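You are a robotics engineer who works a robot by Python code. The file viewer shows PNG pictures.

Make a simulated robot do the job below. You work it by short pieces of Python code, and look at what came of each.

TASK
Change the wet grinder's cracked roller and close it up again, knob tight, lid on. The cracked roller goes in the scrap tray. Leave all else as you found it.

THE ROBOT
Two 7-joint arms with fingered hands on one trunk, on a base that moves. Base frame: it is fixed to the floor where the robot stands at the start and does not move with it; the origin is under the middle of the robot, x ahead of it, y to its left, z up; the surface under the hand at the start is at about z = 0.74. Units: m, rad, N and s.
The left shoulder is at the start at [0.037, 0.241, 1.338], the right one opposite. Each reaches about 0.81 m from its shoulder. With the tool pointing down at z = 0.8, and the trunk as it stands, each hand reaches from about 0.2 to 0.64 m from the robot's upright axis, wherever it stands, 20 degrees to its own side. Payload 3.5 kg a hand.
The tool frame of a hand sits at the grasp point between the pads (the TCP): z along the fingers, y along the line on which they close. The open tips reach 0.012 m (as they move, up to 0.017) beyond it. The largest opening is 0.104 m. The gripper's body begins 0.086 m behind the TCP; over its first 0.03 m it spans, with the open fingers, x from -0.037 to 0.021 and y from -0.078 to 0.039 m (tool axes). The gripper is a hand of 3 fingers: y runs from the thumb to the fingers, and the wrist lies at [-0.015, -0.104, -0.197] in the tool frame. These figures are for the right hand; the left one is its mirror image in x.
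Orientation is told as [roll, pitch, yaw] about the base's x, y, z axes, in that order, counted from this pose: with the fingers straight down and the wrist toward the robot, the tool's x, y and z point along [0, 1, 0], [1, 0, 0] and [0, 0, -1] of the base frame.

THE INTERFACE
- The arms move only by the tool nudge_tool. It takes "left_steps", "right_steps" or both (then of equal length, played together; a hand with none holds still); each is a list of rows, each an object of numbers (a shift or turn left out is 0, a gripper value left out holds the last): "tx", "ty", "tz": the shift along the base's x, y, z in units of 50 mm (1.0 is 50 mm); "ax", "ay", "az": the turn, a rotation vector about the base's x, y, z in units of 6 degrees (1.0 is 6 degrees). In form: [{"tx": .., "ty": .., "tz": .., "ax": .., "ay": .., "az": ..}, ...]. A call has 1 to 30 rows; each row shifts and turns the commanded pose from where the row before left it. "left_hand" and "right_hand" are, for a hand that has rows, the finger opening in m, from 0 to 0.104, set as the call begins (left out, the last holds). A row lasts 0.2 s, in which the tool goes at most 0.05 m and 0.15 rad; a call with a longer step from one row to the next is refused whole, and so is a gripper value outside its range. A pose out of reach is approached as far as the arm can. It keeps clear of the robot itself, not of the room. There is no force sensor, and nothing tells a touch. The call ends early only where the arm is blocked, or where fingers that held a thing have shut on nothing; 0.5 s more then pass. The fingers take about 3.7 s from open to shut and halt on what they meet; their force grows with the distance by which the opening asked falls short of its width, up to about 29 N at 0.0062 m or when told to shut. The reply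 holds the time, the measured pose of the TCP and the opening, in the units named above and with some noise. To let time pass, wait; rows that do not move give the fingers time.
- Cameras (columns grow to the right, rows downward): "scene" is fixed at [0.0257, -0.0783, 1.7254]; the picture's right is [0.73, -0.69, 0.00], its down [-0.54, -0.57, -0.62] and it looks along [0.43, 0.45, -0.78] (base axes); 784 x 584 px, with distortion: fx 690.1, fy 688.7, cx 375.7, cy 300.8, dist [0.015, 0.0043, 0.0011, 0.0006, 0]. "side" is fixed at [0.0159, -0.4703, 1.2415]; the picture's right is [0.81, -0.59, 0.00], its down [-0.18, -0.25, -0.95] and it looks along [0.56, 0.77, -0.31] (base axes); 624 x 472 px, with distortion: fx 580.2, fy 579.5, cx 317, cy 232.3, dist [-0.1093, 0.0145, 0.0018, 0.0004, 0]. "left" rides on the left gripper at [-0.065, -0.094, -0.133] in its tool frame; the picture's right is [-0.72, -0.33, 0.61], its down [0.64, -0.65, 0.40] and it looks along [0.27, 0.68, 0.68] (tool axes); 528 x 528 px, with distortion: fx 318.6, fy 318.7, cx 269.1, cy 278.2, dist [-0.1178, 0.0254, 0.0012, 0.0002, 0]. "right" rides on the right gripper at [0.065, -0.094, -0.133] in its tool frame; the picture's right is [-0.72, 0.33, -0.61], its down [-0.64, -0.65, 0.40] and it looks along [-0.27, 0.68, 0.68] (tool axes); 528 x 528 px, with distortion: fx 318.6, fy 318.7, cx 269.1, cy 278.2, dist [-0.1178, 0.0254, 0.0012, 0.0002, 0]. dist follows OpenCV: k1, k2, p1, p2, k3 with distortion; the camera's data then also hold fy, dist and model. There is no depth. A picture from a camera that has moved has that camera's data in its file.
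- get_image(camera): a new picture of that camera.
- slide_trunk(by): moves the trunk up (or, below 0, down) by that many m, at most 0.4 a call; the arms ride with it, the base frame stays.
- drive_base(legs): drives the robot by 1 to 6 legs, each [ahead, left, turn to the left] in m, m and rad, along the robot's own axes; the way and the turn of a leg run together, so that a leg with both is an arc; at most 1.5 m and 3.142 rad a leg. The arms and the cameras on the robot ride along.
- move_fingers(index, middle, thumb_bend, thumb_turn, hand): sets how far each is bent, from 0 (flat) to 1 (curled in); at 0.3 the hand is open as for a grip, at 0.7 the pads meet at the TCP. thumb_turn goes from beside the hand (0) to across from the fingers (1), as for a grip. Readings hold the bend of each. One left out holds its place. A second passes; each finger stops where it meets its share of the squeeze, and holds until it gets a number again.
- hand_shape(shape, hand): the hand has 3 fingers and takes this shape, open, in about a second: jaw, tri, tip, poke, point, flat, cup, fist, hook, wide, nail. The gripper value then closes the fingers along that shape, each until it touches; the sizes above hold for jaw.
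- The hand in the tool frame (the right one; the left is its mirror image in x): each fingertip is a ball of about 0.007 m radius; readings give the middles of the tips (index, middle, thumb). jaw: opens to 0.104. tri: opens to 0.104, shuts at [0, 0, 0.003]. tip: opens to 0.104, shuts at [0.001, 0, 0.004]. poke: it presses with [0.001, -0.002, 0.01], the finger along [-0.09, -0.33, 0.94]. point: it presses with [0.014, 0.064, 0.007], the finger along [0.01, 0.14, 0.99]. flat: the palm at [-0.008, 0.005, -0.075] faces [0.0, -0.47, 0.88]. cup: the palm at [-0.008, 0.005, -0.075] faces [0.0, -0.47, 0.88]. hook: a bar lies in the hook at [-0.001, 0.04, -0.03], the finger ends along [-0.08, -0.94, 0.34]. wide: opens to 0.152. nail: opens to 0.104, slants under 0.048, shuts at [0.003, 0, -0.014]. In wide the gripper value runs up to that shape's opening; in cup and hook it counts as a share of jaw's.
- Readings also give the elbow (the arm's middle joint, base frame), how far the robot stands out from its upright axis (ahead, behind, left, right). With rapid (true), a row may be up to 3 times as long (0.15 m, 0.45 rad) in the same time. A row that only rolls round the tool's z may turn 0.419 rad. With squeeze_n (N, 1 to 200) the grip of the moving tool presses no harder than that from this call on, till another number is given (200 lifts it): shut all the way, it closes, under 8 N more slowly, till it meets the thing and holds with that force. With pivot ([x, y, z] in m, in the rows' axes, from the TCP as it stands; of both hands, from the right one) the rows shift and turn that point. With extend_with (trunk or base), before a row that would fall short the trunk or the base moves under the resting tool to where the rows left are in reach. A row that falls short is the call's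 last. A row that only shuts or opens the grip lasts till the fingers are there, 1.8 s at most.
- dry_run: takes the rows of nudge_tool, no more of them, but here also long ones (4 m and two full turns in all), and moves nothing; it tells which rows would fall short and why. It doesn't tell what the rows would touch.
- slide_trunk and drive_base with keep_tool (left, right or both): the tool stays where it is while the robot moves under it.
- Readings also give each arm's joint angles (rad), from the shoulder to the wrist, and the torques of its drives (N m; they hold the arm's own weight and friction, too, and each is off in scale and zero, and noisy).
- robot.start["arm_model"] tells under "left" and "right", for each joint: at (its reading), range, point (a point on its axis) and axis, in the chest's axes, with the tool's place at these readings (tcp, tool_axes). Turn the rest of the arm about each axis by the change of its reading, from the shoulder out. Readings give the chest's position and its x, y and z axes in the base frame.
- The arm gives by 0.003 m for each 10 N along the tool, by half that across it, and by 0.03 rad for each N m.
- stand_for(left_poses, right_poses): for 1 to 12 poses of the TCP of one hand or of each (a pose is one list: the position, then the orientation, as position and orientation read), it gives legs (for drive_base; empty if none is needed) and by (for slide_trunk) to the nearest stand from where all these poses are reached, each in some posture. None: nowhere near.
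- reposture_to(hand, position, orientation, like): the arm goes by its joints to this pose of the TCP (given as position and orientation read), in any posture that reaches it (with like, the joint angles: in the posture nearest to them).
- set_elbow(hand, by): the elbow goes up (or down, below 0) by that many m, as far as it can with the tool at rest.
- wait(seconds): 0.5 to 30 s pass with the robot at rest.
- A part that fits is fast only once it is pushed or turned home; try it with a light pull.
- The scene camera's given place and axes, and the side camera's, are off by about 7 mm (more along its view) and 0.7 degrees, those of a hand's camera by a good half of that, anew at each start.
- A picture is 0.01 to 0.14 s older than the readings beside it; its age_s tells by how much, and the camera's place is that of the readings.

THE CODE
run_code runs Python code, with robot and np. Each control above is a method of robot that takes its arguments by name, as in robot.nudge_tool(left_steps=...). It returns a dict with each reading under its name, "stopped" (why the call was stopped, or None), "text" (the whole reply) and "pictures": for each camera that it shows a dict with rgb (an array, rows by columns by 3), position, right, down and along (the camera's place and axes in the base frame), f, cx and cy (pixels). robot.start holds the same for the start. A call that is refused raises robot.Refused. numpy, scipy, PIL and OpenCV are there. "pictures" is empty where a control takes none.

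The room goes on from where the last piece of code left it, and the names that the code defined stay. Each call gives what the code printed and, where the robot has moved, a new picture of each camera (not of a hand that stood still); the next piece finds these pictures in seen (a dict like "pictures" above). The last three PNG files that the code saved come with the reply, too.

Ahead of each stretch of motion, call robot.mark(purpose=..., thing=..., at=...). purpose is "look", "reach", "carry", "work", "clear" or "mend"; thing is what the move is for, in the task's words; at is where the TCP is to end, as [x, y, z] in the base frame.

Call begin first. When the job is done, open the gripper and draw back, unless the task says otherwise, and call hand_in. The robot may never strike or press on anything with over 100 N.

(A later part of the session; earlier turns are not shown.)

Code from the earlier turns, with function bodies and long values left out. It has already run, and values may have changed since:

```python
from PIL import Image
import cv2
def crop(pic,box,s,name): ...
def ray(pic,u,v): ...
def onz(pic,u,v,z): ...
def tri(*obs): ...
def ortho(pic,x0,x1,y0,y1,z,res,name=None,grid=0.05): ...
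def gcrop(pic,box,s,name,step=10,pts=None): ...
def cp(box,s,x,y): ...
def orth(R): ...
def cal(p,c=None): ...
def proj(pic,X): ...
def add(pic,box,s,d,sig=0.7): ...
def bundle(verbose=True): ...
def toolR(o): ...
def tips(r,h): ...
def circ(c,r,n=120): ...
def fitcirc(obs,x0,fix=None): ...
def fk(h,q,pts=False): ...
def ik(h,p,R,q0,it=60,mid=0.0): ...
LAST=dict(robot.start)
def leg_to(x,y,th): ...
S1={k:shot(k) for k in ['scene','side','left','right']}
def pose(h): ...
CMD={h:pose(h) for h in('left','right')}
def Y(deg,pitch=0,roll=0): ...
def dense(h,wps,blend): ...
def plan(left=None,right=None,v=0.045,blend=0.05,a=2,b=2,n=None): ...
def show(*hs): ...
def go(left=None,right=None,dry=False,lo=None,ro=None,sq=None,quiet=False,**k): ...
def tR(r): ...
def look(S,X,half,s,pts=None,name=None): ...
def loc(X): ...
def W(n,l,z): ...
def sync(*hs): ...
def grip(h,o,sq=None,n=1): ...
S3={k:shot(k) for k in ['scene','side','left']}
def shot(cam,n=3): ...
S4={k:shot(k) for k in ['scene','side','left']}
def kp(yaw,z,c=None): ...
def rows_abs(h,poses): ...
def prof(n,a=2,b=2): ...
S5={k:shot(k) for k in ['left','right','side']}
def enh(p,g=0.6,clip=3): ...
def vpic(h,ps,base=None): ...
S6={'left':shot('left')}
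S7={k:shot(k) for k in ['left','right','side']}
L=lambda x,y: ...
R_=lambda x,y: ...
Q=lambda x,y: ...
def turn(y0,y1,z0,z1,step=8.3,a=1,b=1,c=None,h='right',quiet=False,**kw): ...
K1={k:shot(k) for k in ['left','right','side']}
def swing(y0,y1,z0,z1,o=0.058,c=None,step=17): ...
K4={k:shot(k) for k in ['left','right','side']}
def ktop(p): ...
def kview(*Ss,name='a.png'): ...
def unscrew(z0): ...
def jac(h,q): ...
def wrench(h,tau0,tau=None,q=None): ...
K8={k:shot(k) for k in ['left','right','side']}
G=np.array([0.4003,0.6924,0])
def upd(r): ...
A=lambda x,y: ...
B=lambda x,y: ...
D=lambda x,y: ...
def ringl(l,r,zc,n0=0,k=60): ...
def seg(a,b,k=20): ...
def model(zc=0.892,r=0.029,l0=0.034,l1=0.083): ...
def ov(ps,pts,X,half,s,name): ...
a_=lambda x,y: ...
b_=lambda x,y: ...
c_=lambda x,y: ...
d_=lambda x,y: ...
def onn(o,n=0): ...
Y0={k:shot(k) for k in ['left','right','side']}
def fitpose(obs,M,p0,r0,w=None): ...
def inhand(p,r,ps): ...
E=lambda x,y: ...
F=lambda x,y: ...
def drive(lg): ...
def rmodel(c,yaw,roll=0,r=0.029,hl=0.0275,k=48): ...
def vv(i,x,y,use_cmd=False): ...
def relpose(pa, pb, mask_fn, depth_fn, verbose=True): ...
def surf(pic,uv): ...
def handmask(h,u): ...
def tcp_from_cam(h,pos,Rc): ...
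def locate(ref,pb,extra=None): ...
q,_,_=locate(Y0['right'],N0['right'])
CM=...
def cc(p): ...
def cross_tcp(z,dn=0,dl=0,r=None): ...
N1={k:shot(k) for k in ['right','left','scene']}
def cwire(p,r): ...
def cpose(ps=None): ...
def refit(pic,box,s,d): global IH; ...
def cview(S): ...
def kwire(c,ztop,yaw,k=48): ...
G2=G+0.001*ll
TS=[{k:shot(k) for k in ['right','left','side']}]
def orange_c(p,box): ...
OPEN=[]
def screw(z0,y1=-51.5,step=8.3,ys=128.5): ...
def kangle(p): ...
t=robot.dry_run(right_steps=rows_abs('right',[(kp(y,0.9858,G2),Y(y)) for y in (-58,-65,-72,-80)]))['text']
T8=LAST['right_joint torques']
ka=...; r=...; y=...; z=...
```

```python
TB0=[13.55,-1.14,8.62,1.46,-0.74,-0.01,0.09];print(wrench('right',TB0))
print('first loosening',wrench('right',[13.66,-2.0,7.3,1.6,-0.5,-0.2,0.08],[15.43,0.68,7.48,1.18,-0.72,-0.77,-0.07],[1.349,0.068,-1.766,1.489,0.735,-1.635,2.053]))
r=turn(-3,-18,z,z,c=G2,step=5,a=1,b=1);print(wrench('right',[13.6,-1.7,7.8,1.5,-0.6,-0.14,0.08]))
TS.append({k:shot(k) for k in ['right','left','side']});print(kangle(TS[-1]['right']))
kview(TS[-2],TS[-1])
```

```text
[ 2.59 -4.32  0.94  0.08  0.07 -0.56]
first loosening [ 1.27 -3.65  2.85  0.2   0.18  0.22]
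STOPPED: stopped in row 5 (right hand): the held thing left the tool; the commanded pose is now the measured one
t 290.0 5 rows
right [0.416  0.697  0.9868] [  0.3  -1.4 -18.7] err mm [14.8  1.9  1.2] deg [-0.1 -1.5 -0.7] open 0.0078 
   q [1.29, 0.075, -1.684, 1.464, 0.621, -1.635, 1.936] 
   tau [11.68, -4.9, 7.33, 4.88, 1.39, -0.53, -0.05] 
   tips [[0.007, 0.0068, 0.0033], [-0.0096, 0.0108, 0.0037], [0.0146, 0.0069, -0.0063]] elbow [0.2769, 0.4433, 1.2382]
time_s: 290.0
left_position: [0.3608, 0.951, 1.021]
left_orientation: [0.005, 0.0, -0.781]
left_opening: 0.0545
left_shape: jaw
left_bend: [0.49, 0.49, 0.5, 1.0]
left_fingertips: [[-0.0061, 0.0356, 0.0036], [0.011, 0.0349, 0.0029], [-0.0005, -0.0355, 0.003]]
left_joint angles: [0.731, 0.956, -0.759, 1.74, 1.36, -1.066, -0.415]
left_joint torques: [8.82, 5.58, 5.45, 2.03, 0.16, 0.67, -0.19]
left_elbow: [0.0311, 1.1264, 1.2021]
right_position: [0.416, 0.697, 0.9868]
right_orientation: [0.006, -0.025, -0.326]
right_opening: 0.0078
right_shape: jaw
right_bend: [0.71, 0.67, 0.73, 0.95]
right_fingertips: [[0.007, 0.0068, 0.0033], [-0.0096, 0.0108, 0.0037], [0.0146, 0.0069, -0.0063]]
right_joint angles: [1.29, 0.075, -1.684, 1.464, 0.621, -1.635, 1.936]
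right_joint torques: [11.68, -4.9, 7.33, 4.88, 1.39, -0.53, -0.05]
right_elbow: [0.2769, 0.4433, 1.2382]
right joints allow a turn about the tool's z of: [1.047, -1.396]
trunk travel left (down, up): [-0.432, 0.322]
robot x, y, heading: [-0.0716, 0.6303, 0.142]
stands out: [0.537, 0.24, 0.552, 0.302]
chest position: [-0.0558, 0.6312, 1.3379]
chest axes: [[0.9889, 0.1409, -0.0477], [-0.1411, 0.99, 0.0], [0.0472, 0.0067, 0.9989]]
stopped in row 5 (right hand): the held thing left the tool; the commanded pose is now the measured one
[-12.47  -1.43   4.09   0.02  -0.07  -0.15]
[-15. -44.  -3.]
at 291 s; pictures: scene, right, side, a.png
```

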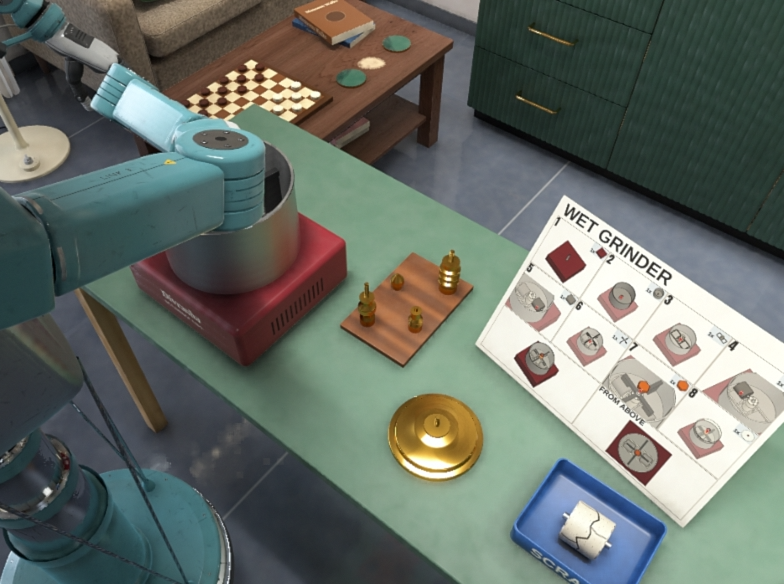

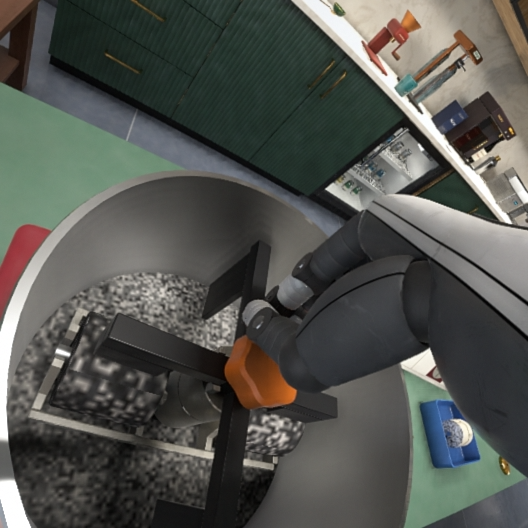

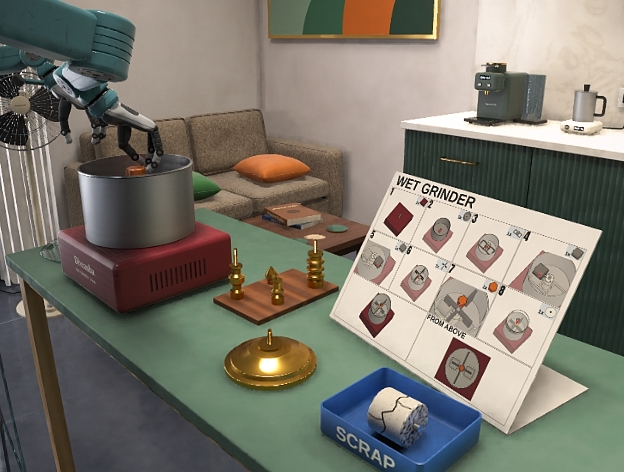

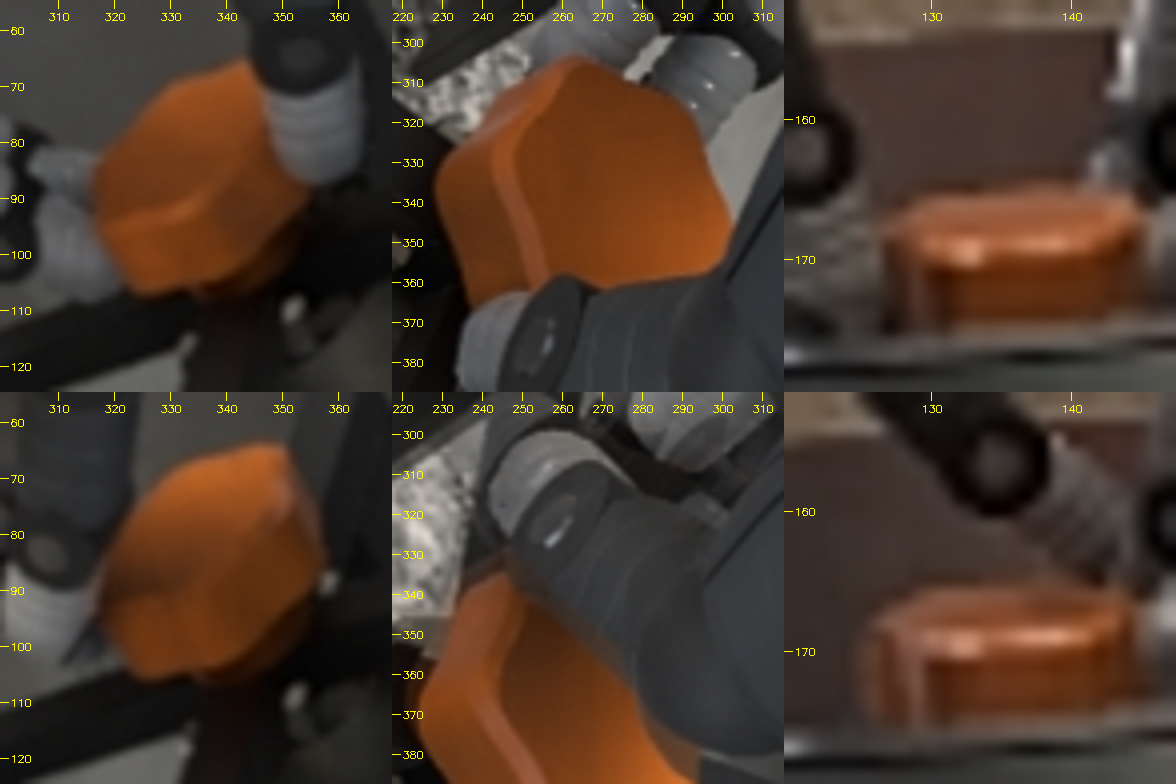

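```python
sync('right')
p0=CMD['right'][0];fw=tR(CMD['right'][1])[:,1]*[1,1,0]
robot.mark(purpose='clear',thing='knob',at=list(map(float,p0+0.009*fw+[0,0,0.045])))
go(right=[(p0+0.009*fw+[0,0,0.003],None),(p0+0.009*fw+[0,0,0.045],Y(-18))],v=0.014,a=2,b=1,blend=0.004)
E0={k:shot(k) for k in ['right','left','side','scene']}
q,_,_=locate(K1['right'],E0['right'])
def shift(a,b,box):
    A_,B_=[cv2.cvtColor(p['rgb'],cv2.COLOR_RGB2GRAY)[box[1]:box[3],box[0]:box[2]].astype('f4') for p in(a,b)]
    return np.round(cv2.findTransformECC(A_,B_,np.eye(2,3,dtype='f4'),cv2.MOTION_TRANSLATION)[1][:,2],2)
print('grinder shift px',shift(S1['side'],E0['side'],(140,245,215,300)),shift(S1['side'],E0['side'],(65,245,110,295)),shift(S1['scene'],E0['scene'],(260,270,340,345)),'ref',shift(S1['side'],E0['side'],(380,190,470,290)))
Image.fromarray(np.vstack([np.hstack([gcrop(S['side'],(120,152,150,180),14,None) for S in(S4,S5,E0)]),np.hstack([ortho(c,0.37,0.43,0.663,0.723,0.989,0.06/420,grid=0.01)[:420,:420] for c in(cc(S5['right']),q,cal(E0['left']))])])).save('a.png')
gcrop(enh(E0['right']),(0,220,320,528),3.2,'b.png',20,pts=proj(q,np.vstack([cwire(G+[0,0,.967],Y(8.45)),model(0.898,0.029,0.032,0.088)])));
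```

```text
sync right [0.4075 0.6952 0.9861] [-8.5 -1.8 -0.7]
STOPPED: stopped in row 6 (right hand): the held thing left the tool; the commanded pose is now the measured one
t 292.3 chest [-0.0572, 0.6327, 1.3376]
right [0.4159 0.6954 1.0288] [ -0.1   0.3 -17.7] err mm [-0.1  3.1 -2.3] deg [0.  0.3 0.3] open 0.0002 
   q [1.349, 0.103, -1.611, 1.517, 0.698, -1.691, 1.868] 
   tau [14.64, -1.84, 7.99, 1.23, -0.54, -0.15, 0.01] 
   tips [[0.0062, 0.006, 0.0049], [-0.0109, 0.0037, 0.0038], [0.0007, -0.0055, 0.0027]] elbow [0.2851, 0.4326, 1.2556]
Traceback (most recent call last):
  File "code75", line 4, in <module>
    go(right=[(p0+0.009*fw+[0,0,0.003],None),(p0+0.009*fw+[0,0,0.045],Y(-18))],v=0.014,a=2,b=1,blend=0.004)
    ~~^^^^^^^^^^^^^^^^^^^^^^^^^^^^^^^^^^^^^^^^^^^^^^^^^^^^^^^^^^^^^^^^^^^^^^^^^^^^^^^^^^^^^^^^^^^^^^^^^^^^^
  File "code12", line 49, in go
    raise RuntimeError(r['text'])
RuntimeError: time_s: 292.3
left_position: [0.359, 0.9515, 1.0205]
left_orientation: [0.007, -0.002, -0.781]
left_opening: 0.0545
left_shape: jaw
left_bend: [0.49, 0.49, 0.5, 1.0]
left_fingertips: [[-0.0061, 0.0356, 0.0036], [0.011, 0.0349, 0.0029], [-0.0005, -0.0355, 0.003]]
left_joint angles: [0.731, 0.956, -0.759, 1.74, 1.36, -1.066, -0.415]
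left_joint torques: [9.15, 5.2, 5.55, 2.2, 0.2, 0.66, -0.2]
left_elbow: [0.0311, 1.1264, 1.2021]
right_position: [0.4159, 0.6954, 1.0288]
right_orientation: [-0.001, 0.005, -0.309]
right_opening: 0.0002
right_shape: jaw
right_bend: [0.68, 0.71, 0.71, 1.0]
right_fingertips: [[0.0062, 0.006, 0.0049], [-0.0109, 0.0037, 0.0038], [0.0007, -0.0055, 0.0027]]
right_joint angles: [1.349, 0.103, -1.611, 1.517, 0.698, -1.691, 1.868]
right_joint torques: [14.64, -1.84, 7.99, 1.23, -0.54, -0.15, 0.01]
right_elbow: [0.2851, 0.4326, 1.2556]
right joints allow a turn about the tool's z of: [1.222, -2.793]
trunk travel left (down, up): [-0.432, 0.322]
robot x, y, heading: [-0.0715, 0.6304, 0.142]
stands out: [0.538, 0.24, 0.552, 0.306]
chest position: [-0.0572, 0.6327, 1.3376]
chest axes: [[0.9889, 0.1412, -0.0462], [-0.1414, 0.99, -0.0001], [0.0458, 0.0066, 0.9989]]
stopped in row 6 (right hand): the held thing left the tool; the commanded pose is now the measured one
at 292 s; pictures: scene, right, side
```

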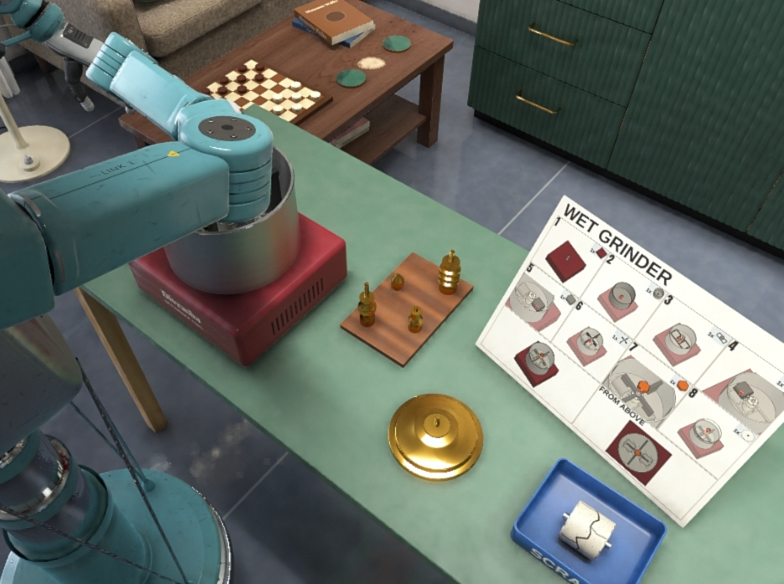

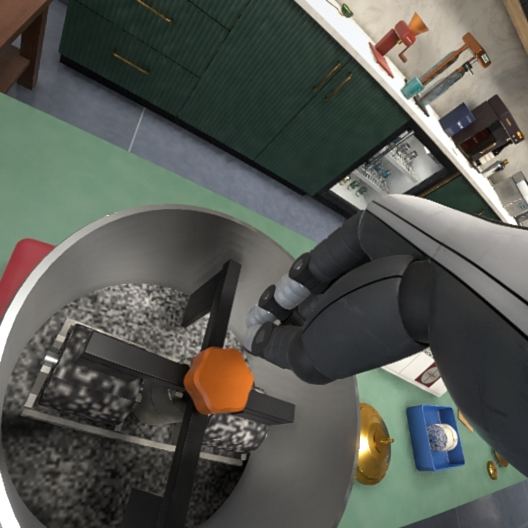

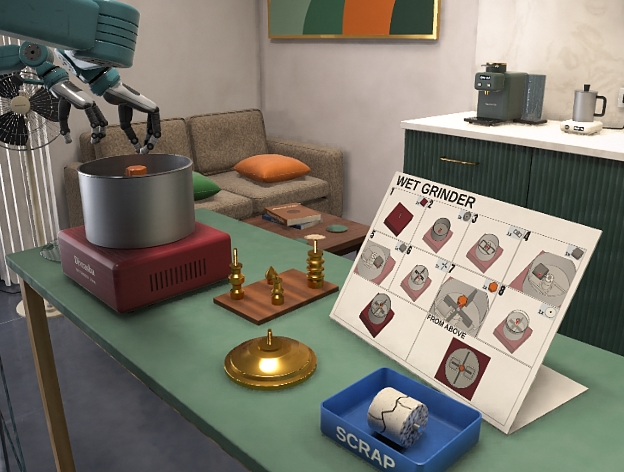

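```python
E0={k:shot(k,5) for k in ['right','left','side','scene']}
q,_,_=locate(K1['right'],E0['right'])
def shift(a,b,box):
    A_,B_=[cv2.cvtColor(p['rgb'],cv2.COLOR_RGB2GRAY)[box[1]:box[3],box[0]:box[2]].astype('f4') for p in(a,b)]
    return np.round(cv2.findTransformECC(A_,B_,np.eye(2,3,dtype='f4'),cv2.MOTION_TRANSLATION)[1][:,2],2)
print('grinder shift px',shift(S1['side'],E0['side'],(140,245,215,300)),shift(S1['side'],E0['side'],(65,245,110,295)),shift(S1['scene'],E0['scene'],(260,270,340,345)),'ref',shift(S1['side'],E0['side'],(380,190,470,290)))
for nm,S in dict(S4=S4,S5=S5,half=K4,two=K8,o7=OPEN[-2]).items(): print('knob vs',nm,shift(S['side'],E0['side'],(124,160,146,174)))
Image.fromarray(np.vstack([np.hstack([gcrop(S['side'],(120,152,150,180),14,None) for S in(S4,S5,E0)]),np.hstack([ortho(c,0.37,0.43,0.663,0.723,0.989,0.06/420,grid=0.01)[:420,:420] for c in(cc(S4['left']),cc(S5['right']),q)])])).save('a.png')
gcrop(enh(E0['right']),(0,220,320,528),3.2,'b.png',20,pts=proj(q,np.vstack([cwire(G+[0,0,.967],Y(8.45)),model(0.898,0.029,0.032,0.088)])));
```

```text
183 res 0.12 tcp loc [ 0.017  -0.0008  1.0288] [  0.27   0.47 -17.35] minus cmd [ 1.2 -1.4 -0. ]
grinder shift px [-0.   -0.05] [ 0.08 -0.12] [ 0.1  -0.06] ref [-0.01 -0.  ]
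knob vs S4 [0.37 0.28]
knob vs S5 [0.52 0.23]
knob vs half [1.57 0.87]
knob vs two [1.41 1.82]
knob vs o7 [1.89 0.57]
at 292 s; pictures: a.png, b.png
```

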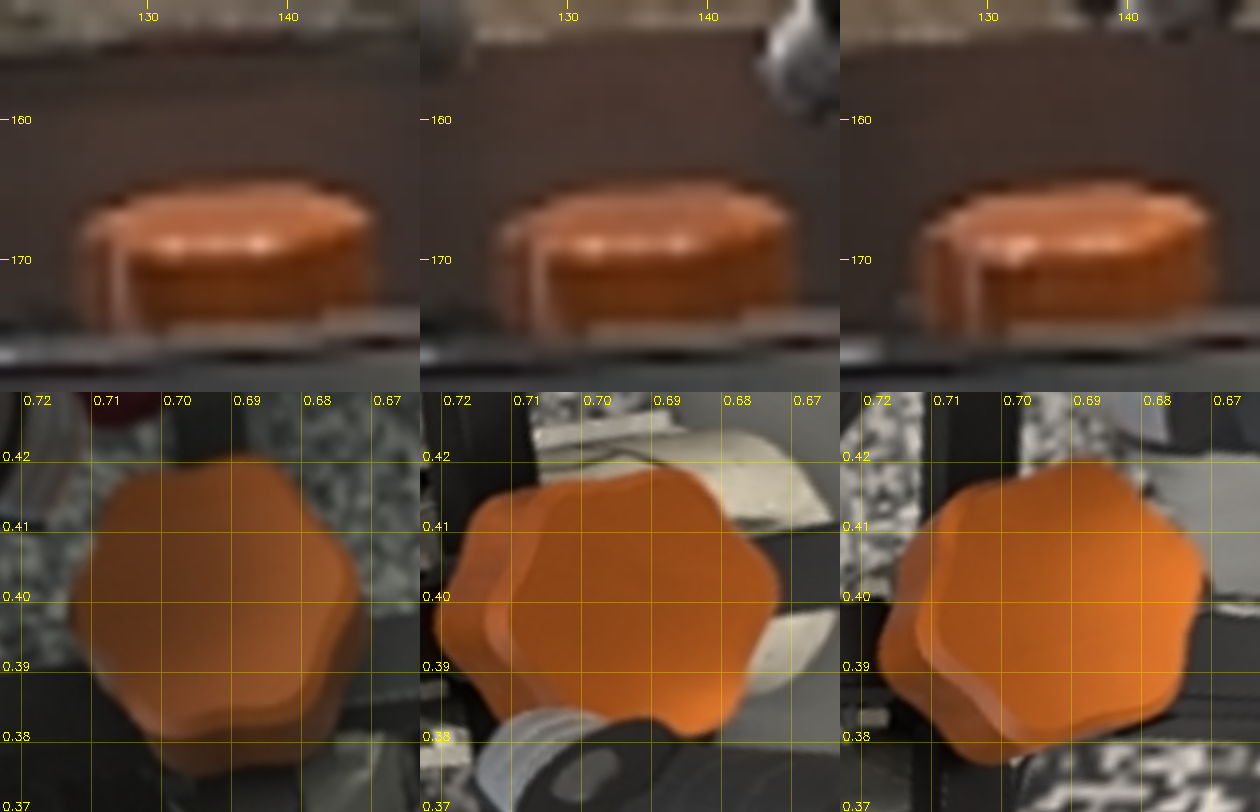

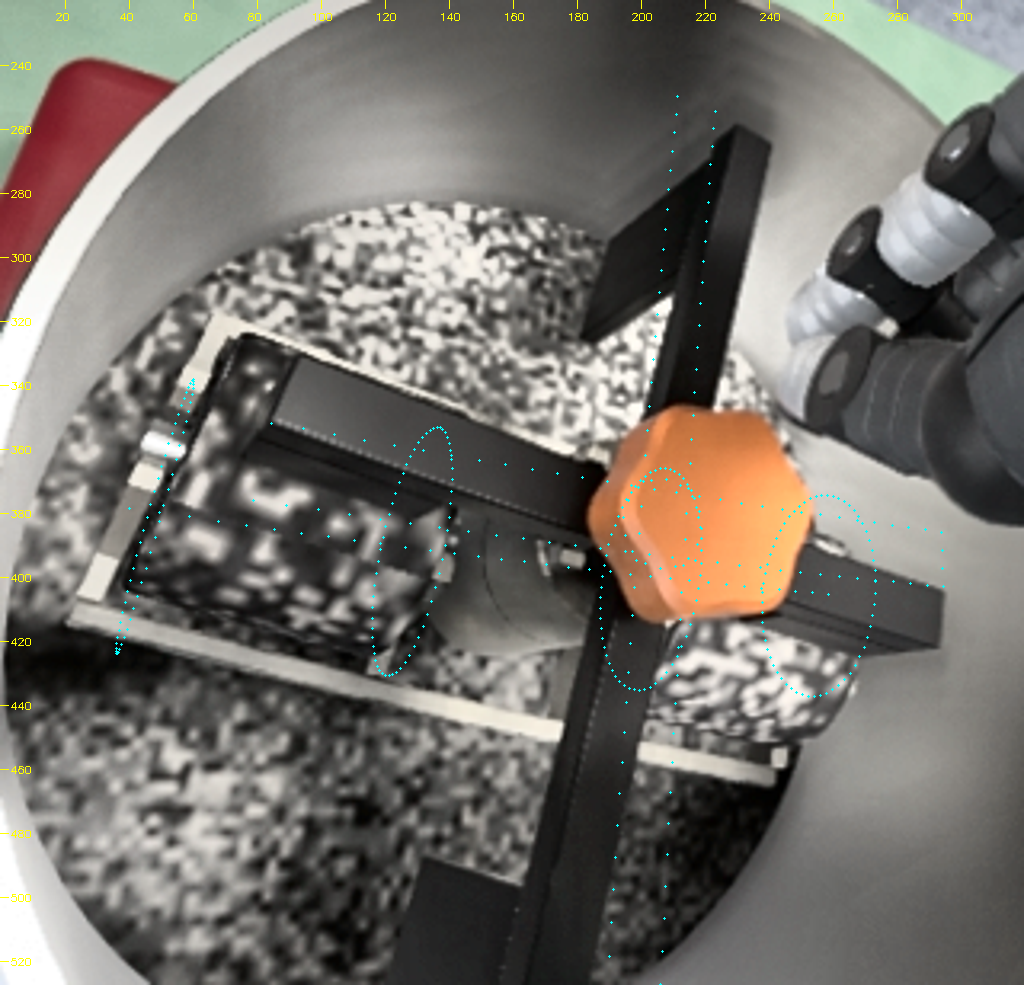

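```python
H=lambda x,y:(q,*cp((0,220),3.2,x,y))
p,r,e=fitpose([(q,(0,220),3.2,dict(fl=(736,125),fr=(771,144),lf=(301,354),ln=(272,421),rf=(943,592),rn=(942,627)))],CM,G+[0,0,.967],Y(0));print(loc(p),r.as_euler('xyz',degrees=True),e)
a,b=onz(*H(68,617),0.881),onz(*H(772,776),0.881);print('cradle yaw',np.degrees(np.arctan2(-(a-b)[0],(a-b)[1])))
ims=[]
for S in TS[-5:-1]+[E0]:
    ims.append(ortho(enh(cal(S['right'])),0.29,0.51,0.582,0.802,0.967,0.22/330,grid=0)[:330,:330])
ims2=[ortho(enh(cal(S['right'])),0.29,0.51,0.582,0.802,0.882,0.22/330,grid=0)[:330,:330] for S in TS[-5:-1]+[E0]]
Image.fromarray(np.vstack([np.hstack(ims),np.hstack(ims2)])).save('a.png')
Image.fromarray(np.hstack([gcrop(enh(S['left']),(255,30,445,170),4.2,None,20) for S in(S7,E0)])).save('b.png')
```

```text
[ 0.002  -0.0008  0.9624] [-3.3305 -0.4389 -1.922 ] [-0.1  0.1 -0.2 -0.2  0.4  0.3 -0.  -0.3  0.6 -3.1 -0.7  3.2]
cradle yaw -0.43188793202704573
at 292 s; pictures: a.png, b.png
```

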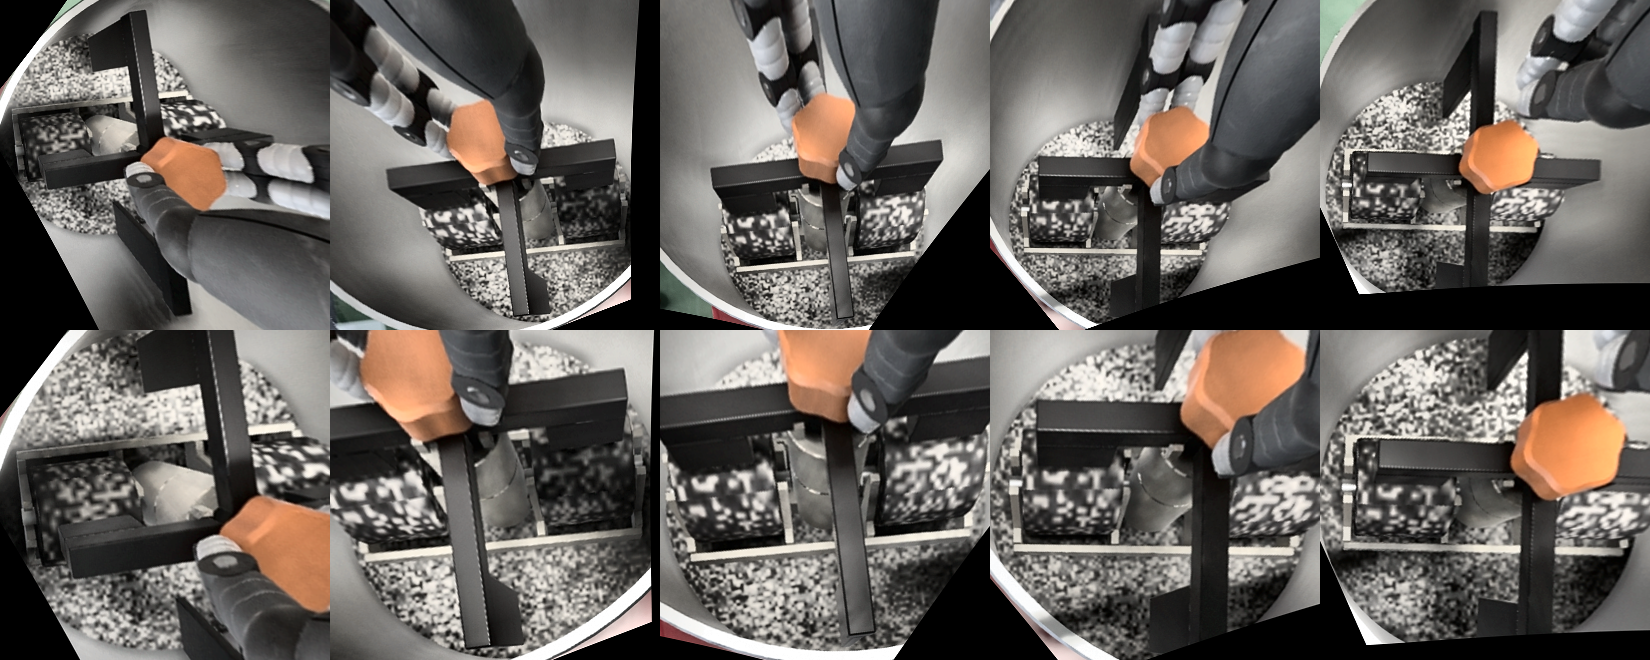

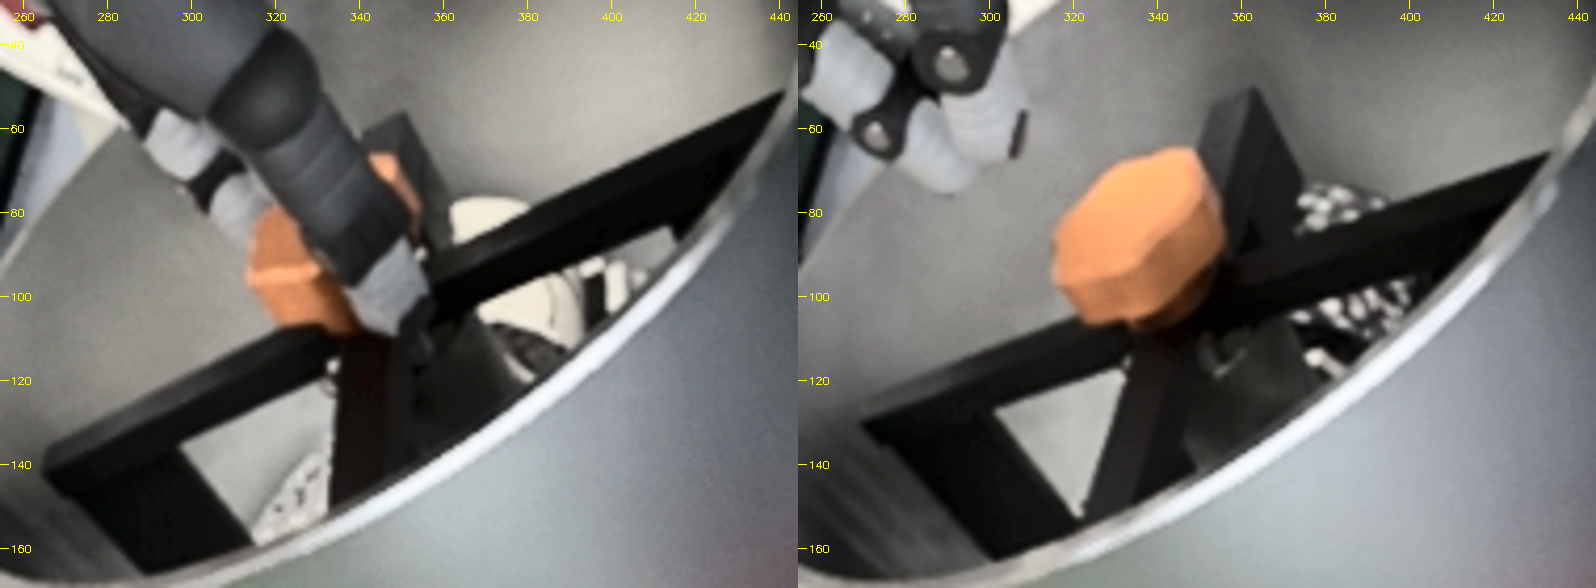

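```python
def red_c(p,box):
    a=p['rgb'][box[1]:box[3],box[0]:box[2]].astype(float);w=np.clip(((a[...,0]-a[...,1])/(a.sum(-1)+10)+0.02)/0.14,0,1)
    yy,xx=np.mgrid[box[1]:box[3],box[0]:box[2]];return np.array([(w*xx).sum(),(w*yy).sum()])/w.sum()
ob=[(cc(E0['left']),*red_c(E0['left'],(395,388,445,438))),(cc(N1['left']),*red_c(N1['left'],(255,488,290,522))),(cal(N1['scene']),*red_c(N1['scene'],(128,201,150,224))),(cc(S6['left']),*red_c(S6['left'],(250,305,316,373))),(cc(Y0['left']),*red_c(Y0['left'],(418,395,452,428)))]
X,e=tri(*ob);print(X,e,'top from close view',onz(cc(S6['left']),*cp((200,270),5,375,340),0.776))
LK=np.array([X[0],X[1],0.776])
LO=Y(-6);LG=LK-tR(LO)@[0.0018,-0.001,0]-[0,0,0.0058]
robot.mark(purpose='reach',thing='wet grinder lid',at=list(map(float,LG)))
sync()
go(left=[(LG+[0,0,0.09],LO),(LG+[0,0,0.035],LO)],right=[([0.42,0.60,1.06],Y(-14)),([0.40,0.36,1.06],Y(-5))],blend=0.04,ro=0.104,b=3)
E1={k:shot(k) for k in ['left','scene']}
look(E1,LK,0.045,600,pts=np.vstack([circ(LK,0.016,24),tips(LAST,'left')]),name='a.png');
```

```text
[0.3485 0.9619 0.7691] [0.0007, 0.0005, 0.0008, 0.0021, 0.0004] top from close view [0.3489 0.9638 0.776 ]
sync left [0.3595 0.9522 1.0207] [-0.5  2.2  0.7]
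sync right [0.4162 0.6952 1.0292] [ 0.3 -0.2  0.4]
t 295.0 chest [-0.0569, 0.6328, 1.3374]
left [0.3499 0.9611 0.8049] [ 0.1 -0.1 -5.8] err mm [ 0.6  1.1 -0.3] deg [ 0.1 -0.1  0.2] open 0.0545 
   q [0.34, 0.667, -0.752, 1.431, 0.475, -0.653, 0.391] 
   tau [7.39, 4.78, 4.05, 3.54, -0.22, 0.62, -0.2] 
   tips [[-0.0061, 0.0356, 0.0036], [0.011, 0.0349, 0.0029], [-0.0005, -0.0355, 0.003]] elbow [-0.0051, 1.0528, 1.1041]
right [0.4006 0.3595 1.0592] [-0.3 -0.1 -4.9] err mm [ 0.6 -0.5 -0.8] deg [-0.3 -0.   0.1] open 0.0982 
   q [1.388, 1.309, -1.614, 2.211, 0.724, -1.183, 1.333] 
   tau [8.07, 2.95, 8.46, 1.42, -0.46, 0.24, 0.05] 
   tips [[0.0055, 0.0586, 0.0028], [-0.0116, 0.0588, 0.0042], [0.001, -0.0606, 0.0018]] elbow [0.1357, 0.1275, 1.3146]
left box (225, 279, 375, 429) scale 4.0
scene box (115, 186, 161, 232) scale 13.043478260869565
at 295 s; pictures: scene, right, left, side, a.png
```

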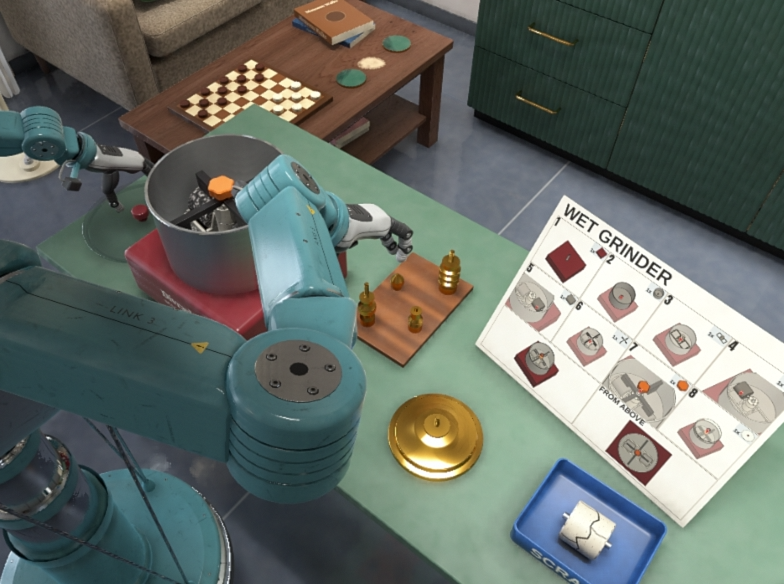

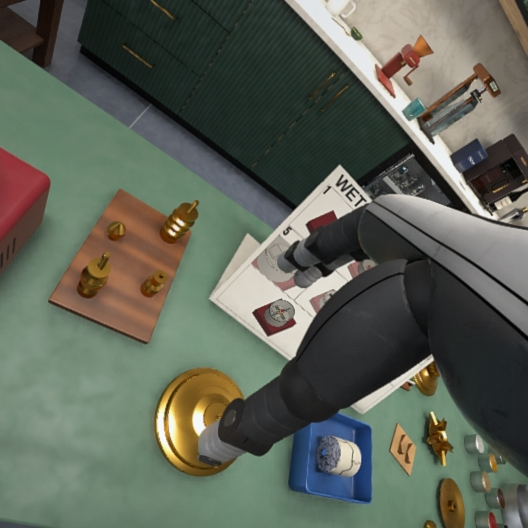

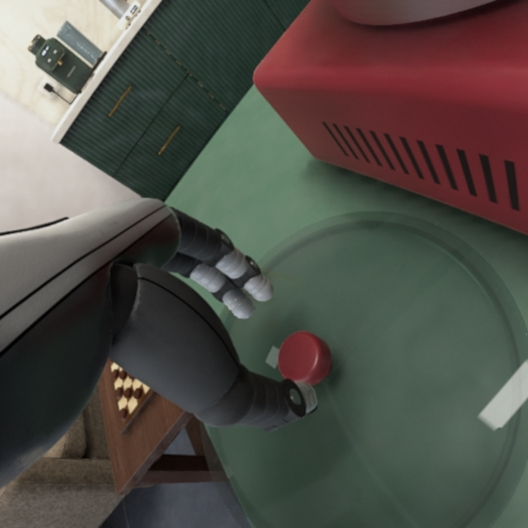

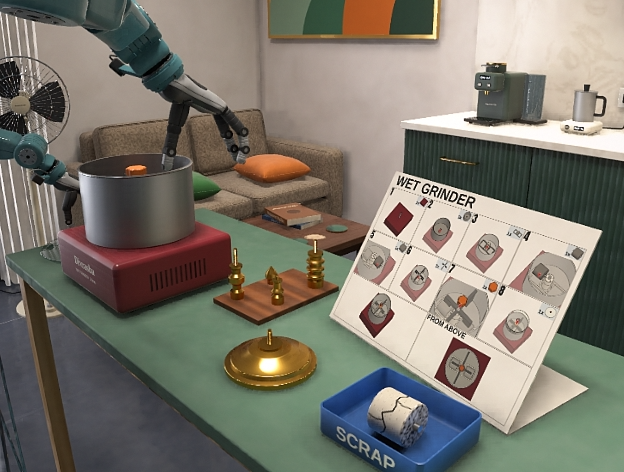

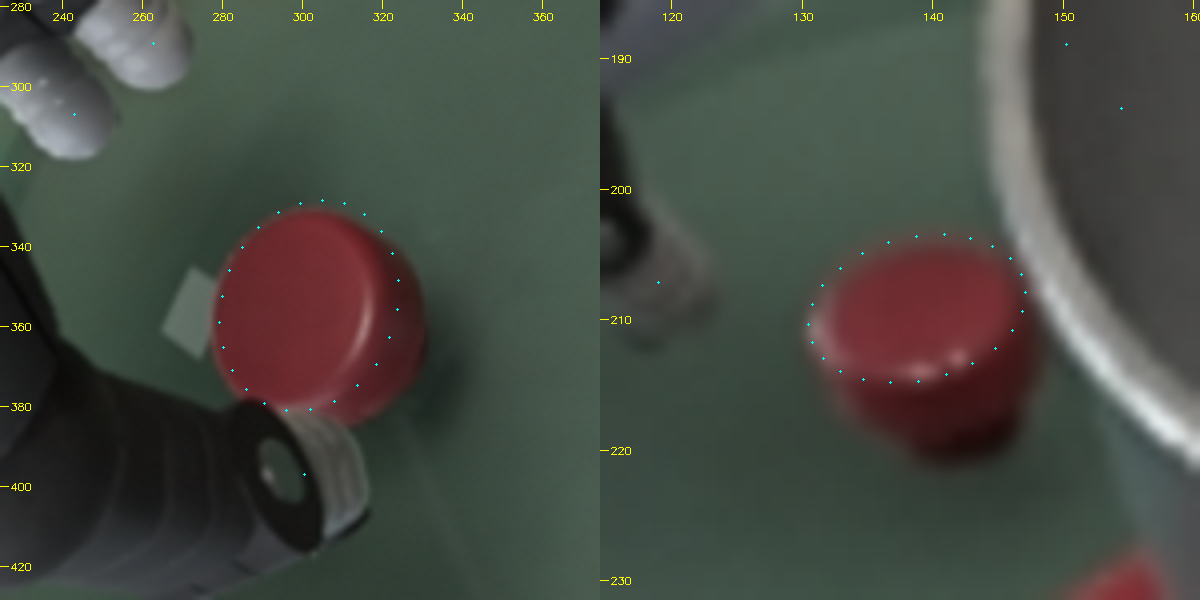

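```python
import inspect
print(CMD)
print(LG, LK, G)
P={c:shot(c) for c in ('left','scene','side')}
from PIL import Image
for c in P: Image.fromarray(P[c]['rgb']).save(f'/tmp/{c}_now.png')
print({k:v for k,v in LAST.items() if k not in('pictures','text')})
```

```text
{'left': (array([0.3493, 0.96  , 0.8052]), Rotation.from_matrix(array([[ 0.9945,  0.1045,  0.    ],
                            [-0.1045,  0.9945, -0.    ],
                            [-0.    ,  0.    ,  1.    ]]))), 'right': (array([0.4 , 0.36, 1.06]), Rotation.from_matrix(array([[ 0.9962,  0.0872,  0.    ],
                            [-0.0872,  0.9962, -0.    ],
                            [-0.    ,  0.    ,  1.    ]])))}
[0.3493 0.96   0.7702] [0.3485 0.9619 0.776 ] [0.4003 0.6924 0.    ]
{'stopped': None, 'time_s': 295.0, 'left_position': [0.3499, 0.9611, 0.8049], 'left_orientation': [0.002, -0.002, -0.102], 'left_opening': 0.0545, 'left_shape': 'jaw', 'left_bend': [0.49, 0.49, 0.5, 1.0], 'left_fingertips': [[-0.0061, 0.0356, 0.0036], [0.011, 0.0349, 0.0029], [-0.0005, -0.0355, 0.003]], 'left_joint angles': [0.34, 0.667, -0.752, 1.431, 0.475, -0.653, 0.391], 'left_joint torques': [7.39, 4.78, 4.05, 3.54, -0.22, 0.62, -0.2], 'left_elbow': [-0.0051, 1.0528, 1.1041], 'right_position': [0.4006, 0.3595, 1.0592], 'right_orientation': [-0.006, -0.001, -0.086], 'right_opening': 0.0982, 'right_shape': 'jaw', 'right_bend': [0.3, 0.3, 0.34, 0.97], 'right_fingertips': [[0.0055, 0.0586, 0.0028], [-0.0116, 0.0588, 0.0042], [0.001, -0.0606, 0.0018]], 'right_joint angles': [1.388, 1.309, -1.614, 2.211, 0.724, -1.183, 1.333], 'right_joint torques': [8.07, 2.95, 8.46, 1.42, -0.46, 0.24, 0.05], 'right_elbow': [0.1357, 0.1275, 1.3146], 'trunk travel left (down, up)': [-0.432, 0.322], 'robot x, y, heading': [-0.0715, 0.6304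, 0.142], 'stands out': [0.536, 0.24, 0.488, 0.589], 'chest position': [-0.0569, 0.6328, 1.3374], 'chest axes': [[0.9889, 0.1412, -0.0465], [-0.1414, 0.99, -0.0001], [0.046, 0.0067, 0.9989]], 'arm_model': {'left': {'at': [-0.57072, 0.74526, 1.2788, 1.51756, 1.34949, -1.48178, -0.83566], 'range': [[-1.15192, 2.96706], [-0.40143, 2.56563], [-2.56563, 2.56563], [0.03491, 2.51327], [-2.86234, 2.86234], [-2.00713, 2.00713], [-3.00197, 3.00197]], 'point': [[0.02, 0.1735, 0.0], [0.02, 0.2405, 0.0], [-0.0159, 0.3019, -0.056], [-0.0827, 0.4653, -0.1753], [-0.0441, 0.5495, -0.1618], [0.064, 0.6893, -0.0941], [0.0991, 0.6893, -0.1364]], 'axis': [[0.0, -1.0, 0.0], [0.8415, 0.0, -0.5403], [0.397, -0.6782, 0.6184], [0.7004, -0.2116, -0.6817], [-0.5712, -0.7388, -0.3576], [0.5713, -0.6707, 0.4731], [-0.6379, 0.0, 0.7702]], 'slides': [False, False, False, False, False, False, False], 'tcp': [0.1774, 0.6742, -0.2863], 'tool_axes': [[-0.0001, 1.0, -0.0001], [0.9989, 0.0001, 0.0459], [0.0459, -0.0001, -0.9989]]}, 'right': {'at': [1.33099, 0.01204, -1.05907, 1.66487, 0.59673, -1.93679, 1.1959], 'range': [[-1.15192, 2.96706], [-0.40143, 2.56563], [-2.56563, 2.56563], [0.03491, 2.51327], [-2.86234, 2.86234], [-2.00713, 2.00713], [-3.00197, 3.00197]], 'point': [[0.02, -0.1735, 0.0], [0.02, -0.2405, 0.0], [0.1079, -0.2416, -0.0215], [0.3166, -0.2191, -0.058], [0.3478, -0.1397, -0.0196], [0.3544, 0.0249, 0.0738], [0.3895, 0.0249, 0.0314]], 'axis': [[0.0, -1.0, 0.0], [-0.2376, 0.0, -0.9714], [0.9713, -0.012, -0.2375], [0.2014, -0.4896, 0.8483], [0.0347, 0.8691, 0.4934], [0.7167, -0.3657, 0.5938], [0.638, -0.0001, -0.77]], 'slides': [False, False, False, False, False, False, False], 'tcp': [0.4678, 0.0399, -0.1184], 'tool_axes': [[-0.0003, 1.0, -0.0004], [0.9989, 0.0003, 0.0461], [0.0461, -0.0003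, -0.9989]]}}, "left joints allow a turn about the tool's z of": [0.349, -2.269], "right joints allow a turn about the tool's z of": [1.92, -3.84], 'stopped in row 5 (right hand)': 'the held thing left the tool; the commanded pose is now the measured one', 'stopped in row 6 (right hand)': 'the held thing left the tool; the commanded pose is now the measured one'}
at 295 s; pictures: left_now.png, scene_now.png, side_now.png
```

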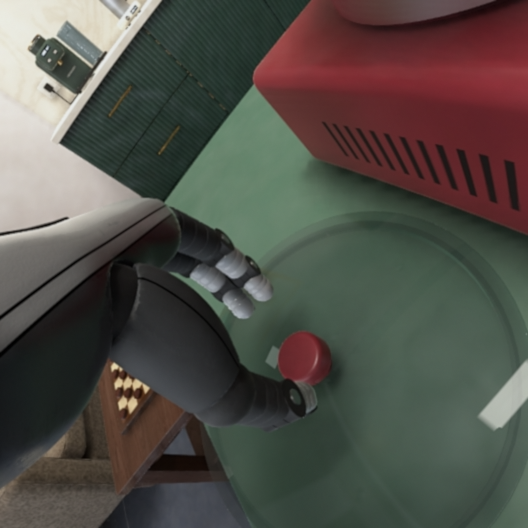

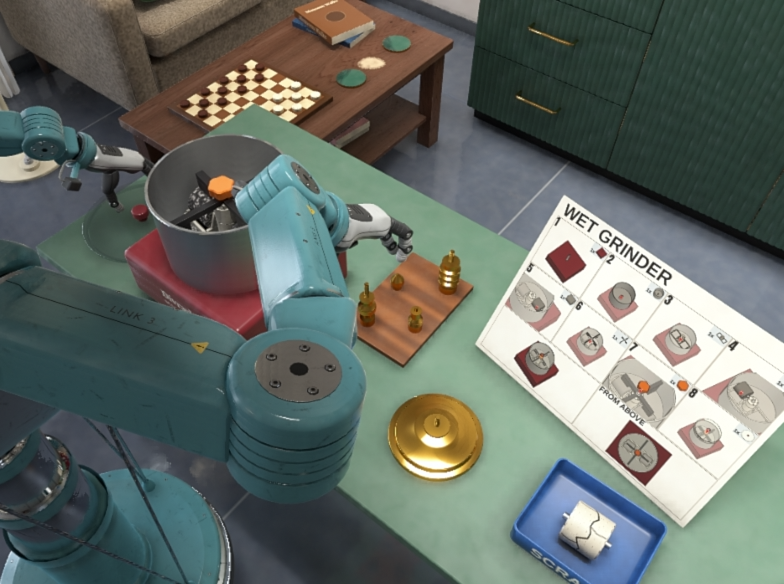

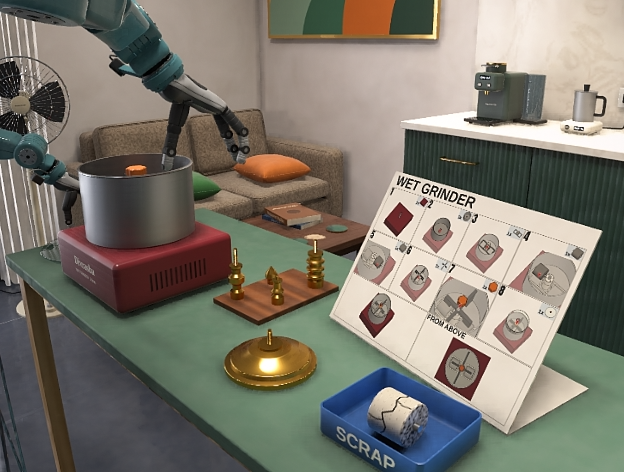

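```python
LG2=LG+np.array([0,0.0012,0])
robot.mark(purpose='reach',thing='lid',at=[float(x) for x in LG2])
go(left=[(LG2,LO)])
grip('left',0.0,20)
Lg={c:shot(c) for c in ('left','scene')}
print(LAST['left_fingertips'],LAST['left_opening'], S3['left'].get('tips'))
a=gcrop(S3['left'],(200,240,380,420),4,None,20); b=gcrop(Lg['left'],(200,240,380,420),4,None,20)
Image.fromarray(np.hstack([a,b])).save('/tmp/cmp.png')
```

```text
t 295.7 chest [-0.0572, 0.6326, 1.3374]
left [0.3505 0.9606 0.7711] [ 0.2 -0.2 -5.9] err mm [ 1.2 -0.6  0.9] deg [ 0.1 -0.2  0.1] open 0.0545 
   q [0.351, 0.607, -0.778, 1.278, 0.48, -0.545, 0.344] 
   tau [7.15, 4.11, 3.73, 2.77, -0.15, 0.78, -0.2] 
   tips [[-0.0061, 0.0356, 0.0036], [0.011, 0.0349, 0.0029], [-0.0005, -0.0355, 0.003]] elbow [0.002, 1.0418, 1.0968]
t 298.1
left [0.3502 0.9608 0.7706] [ 0.2 -0.1 -5.8] err mm [ 0.9 -0.4  0.4] deg [ 0.2 -0.1  0.2] open 0.0255 
   q [0.351, 0.606, -0.778, 1.278, 0.478, -0.545, 0.346] 
   tau [7.4, 4.35, 3.76, 3.23, -0.25, 0.76, -0.2] 
   tips [[-0.0056, 0.0189, 0.0041], [0.0111, 0.0163, 0.0029], [-0.0004, -0.0213, 0.0031]] elbow [0.002, 1.0418, 1.0968]
[[-0.0056, 0.0189, 0.0041], [0.0111, 0.0163, 0.0029], [-0.0004, -0.0213, 0.0031]] 0.0255 None
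at 298 s; pictures: scene, left, side, cmp.png
```

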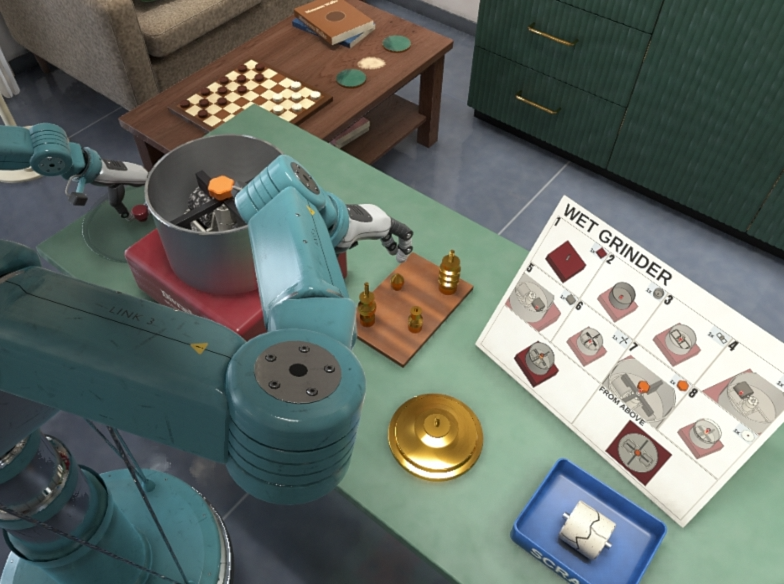

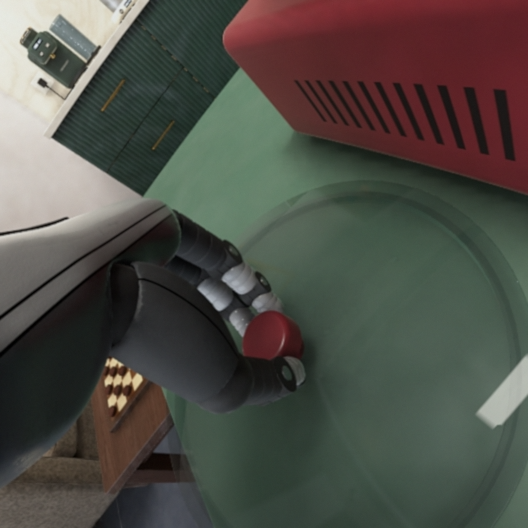

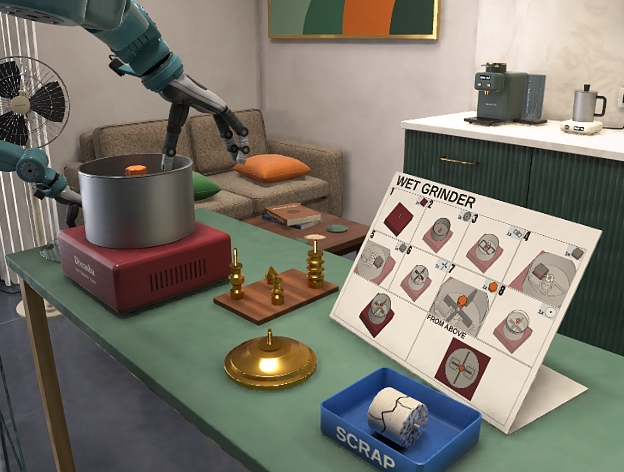

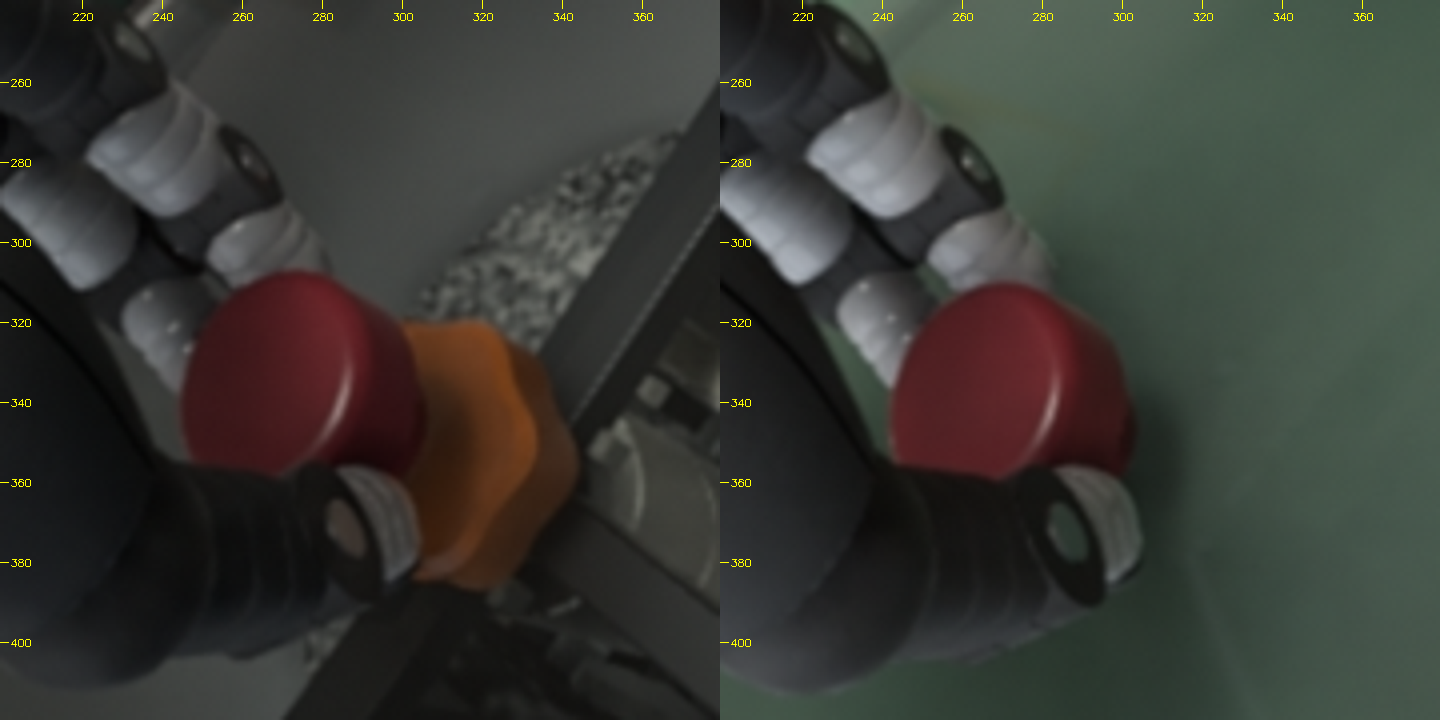

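```python
print(loc(LG2))
LO2=Y(-9)
off=tR(LO2)@np.array([0.002,-0.001,0]); print(off)
LS=np.array([G[0]-off[0],G[1]-off[1],1.020]); print(LS)
path=[(LG2+[0,0,0.03],LO),(np.array([LG2[0],LG2[1],1.075]),LO),(LS+[0,0.03,0.055],LO2),(LS+[0,0,0.035],LO2)]
r=go(left=path,dry=True)
```

```text
[-0.0109  0.2734  0.7702]
[-0.0007  0.0021  0.    ]
[0.401  0.6903 1.02  ]
16 rows: every row is in reach
left fingertips at the last pose, as now bent (base frame): [[0.418, 0.681, 1.051], [0.42, 0.698, 1.052], [0.38, 0.693, 1.052]]
at 298 s; pictures: scene, side
```

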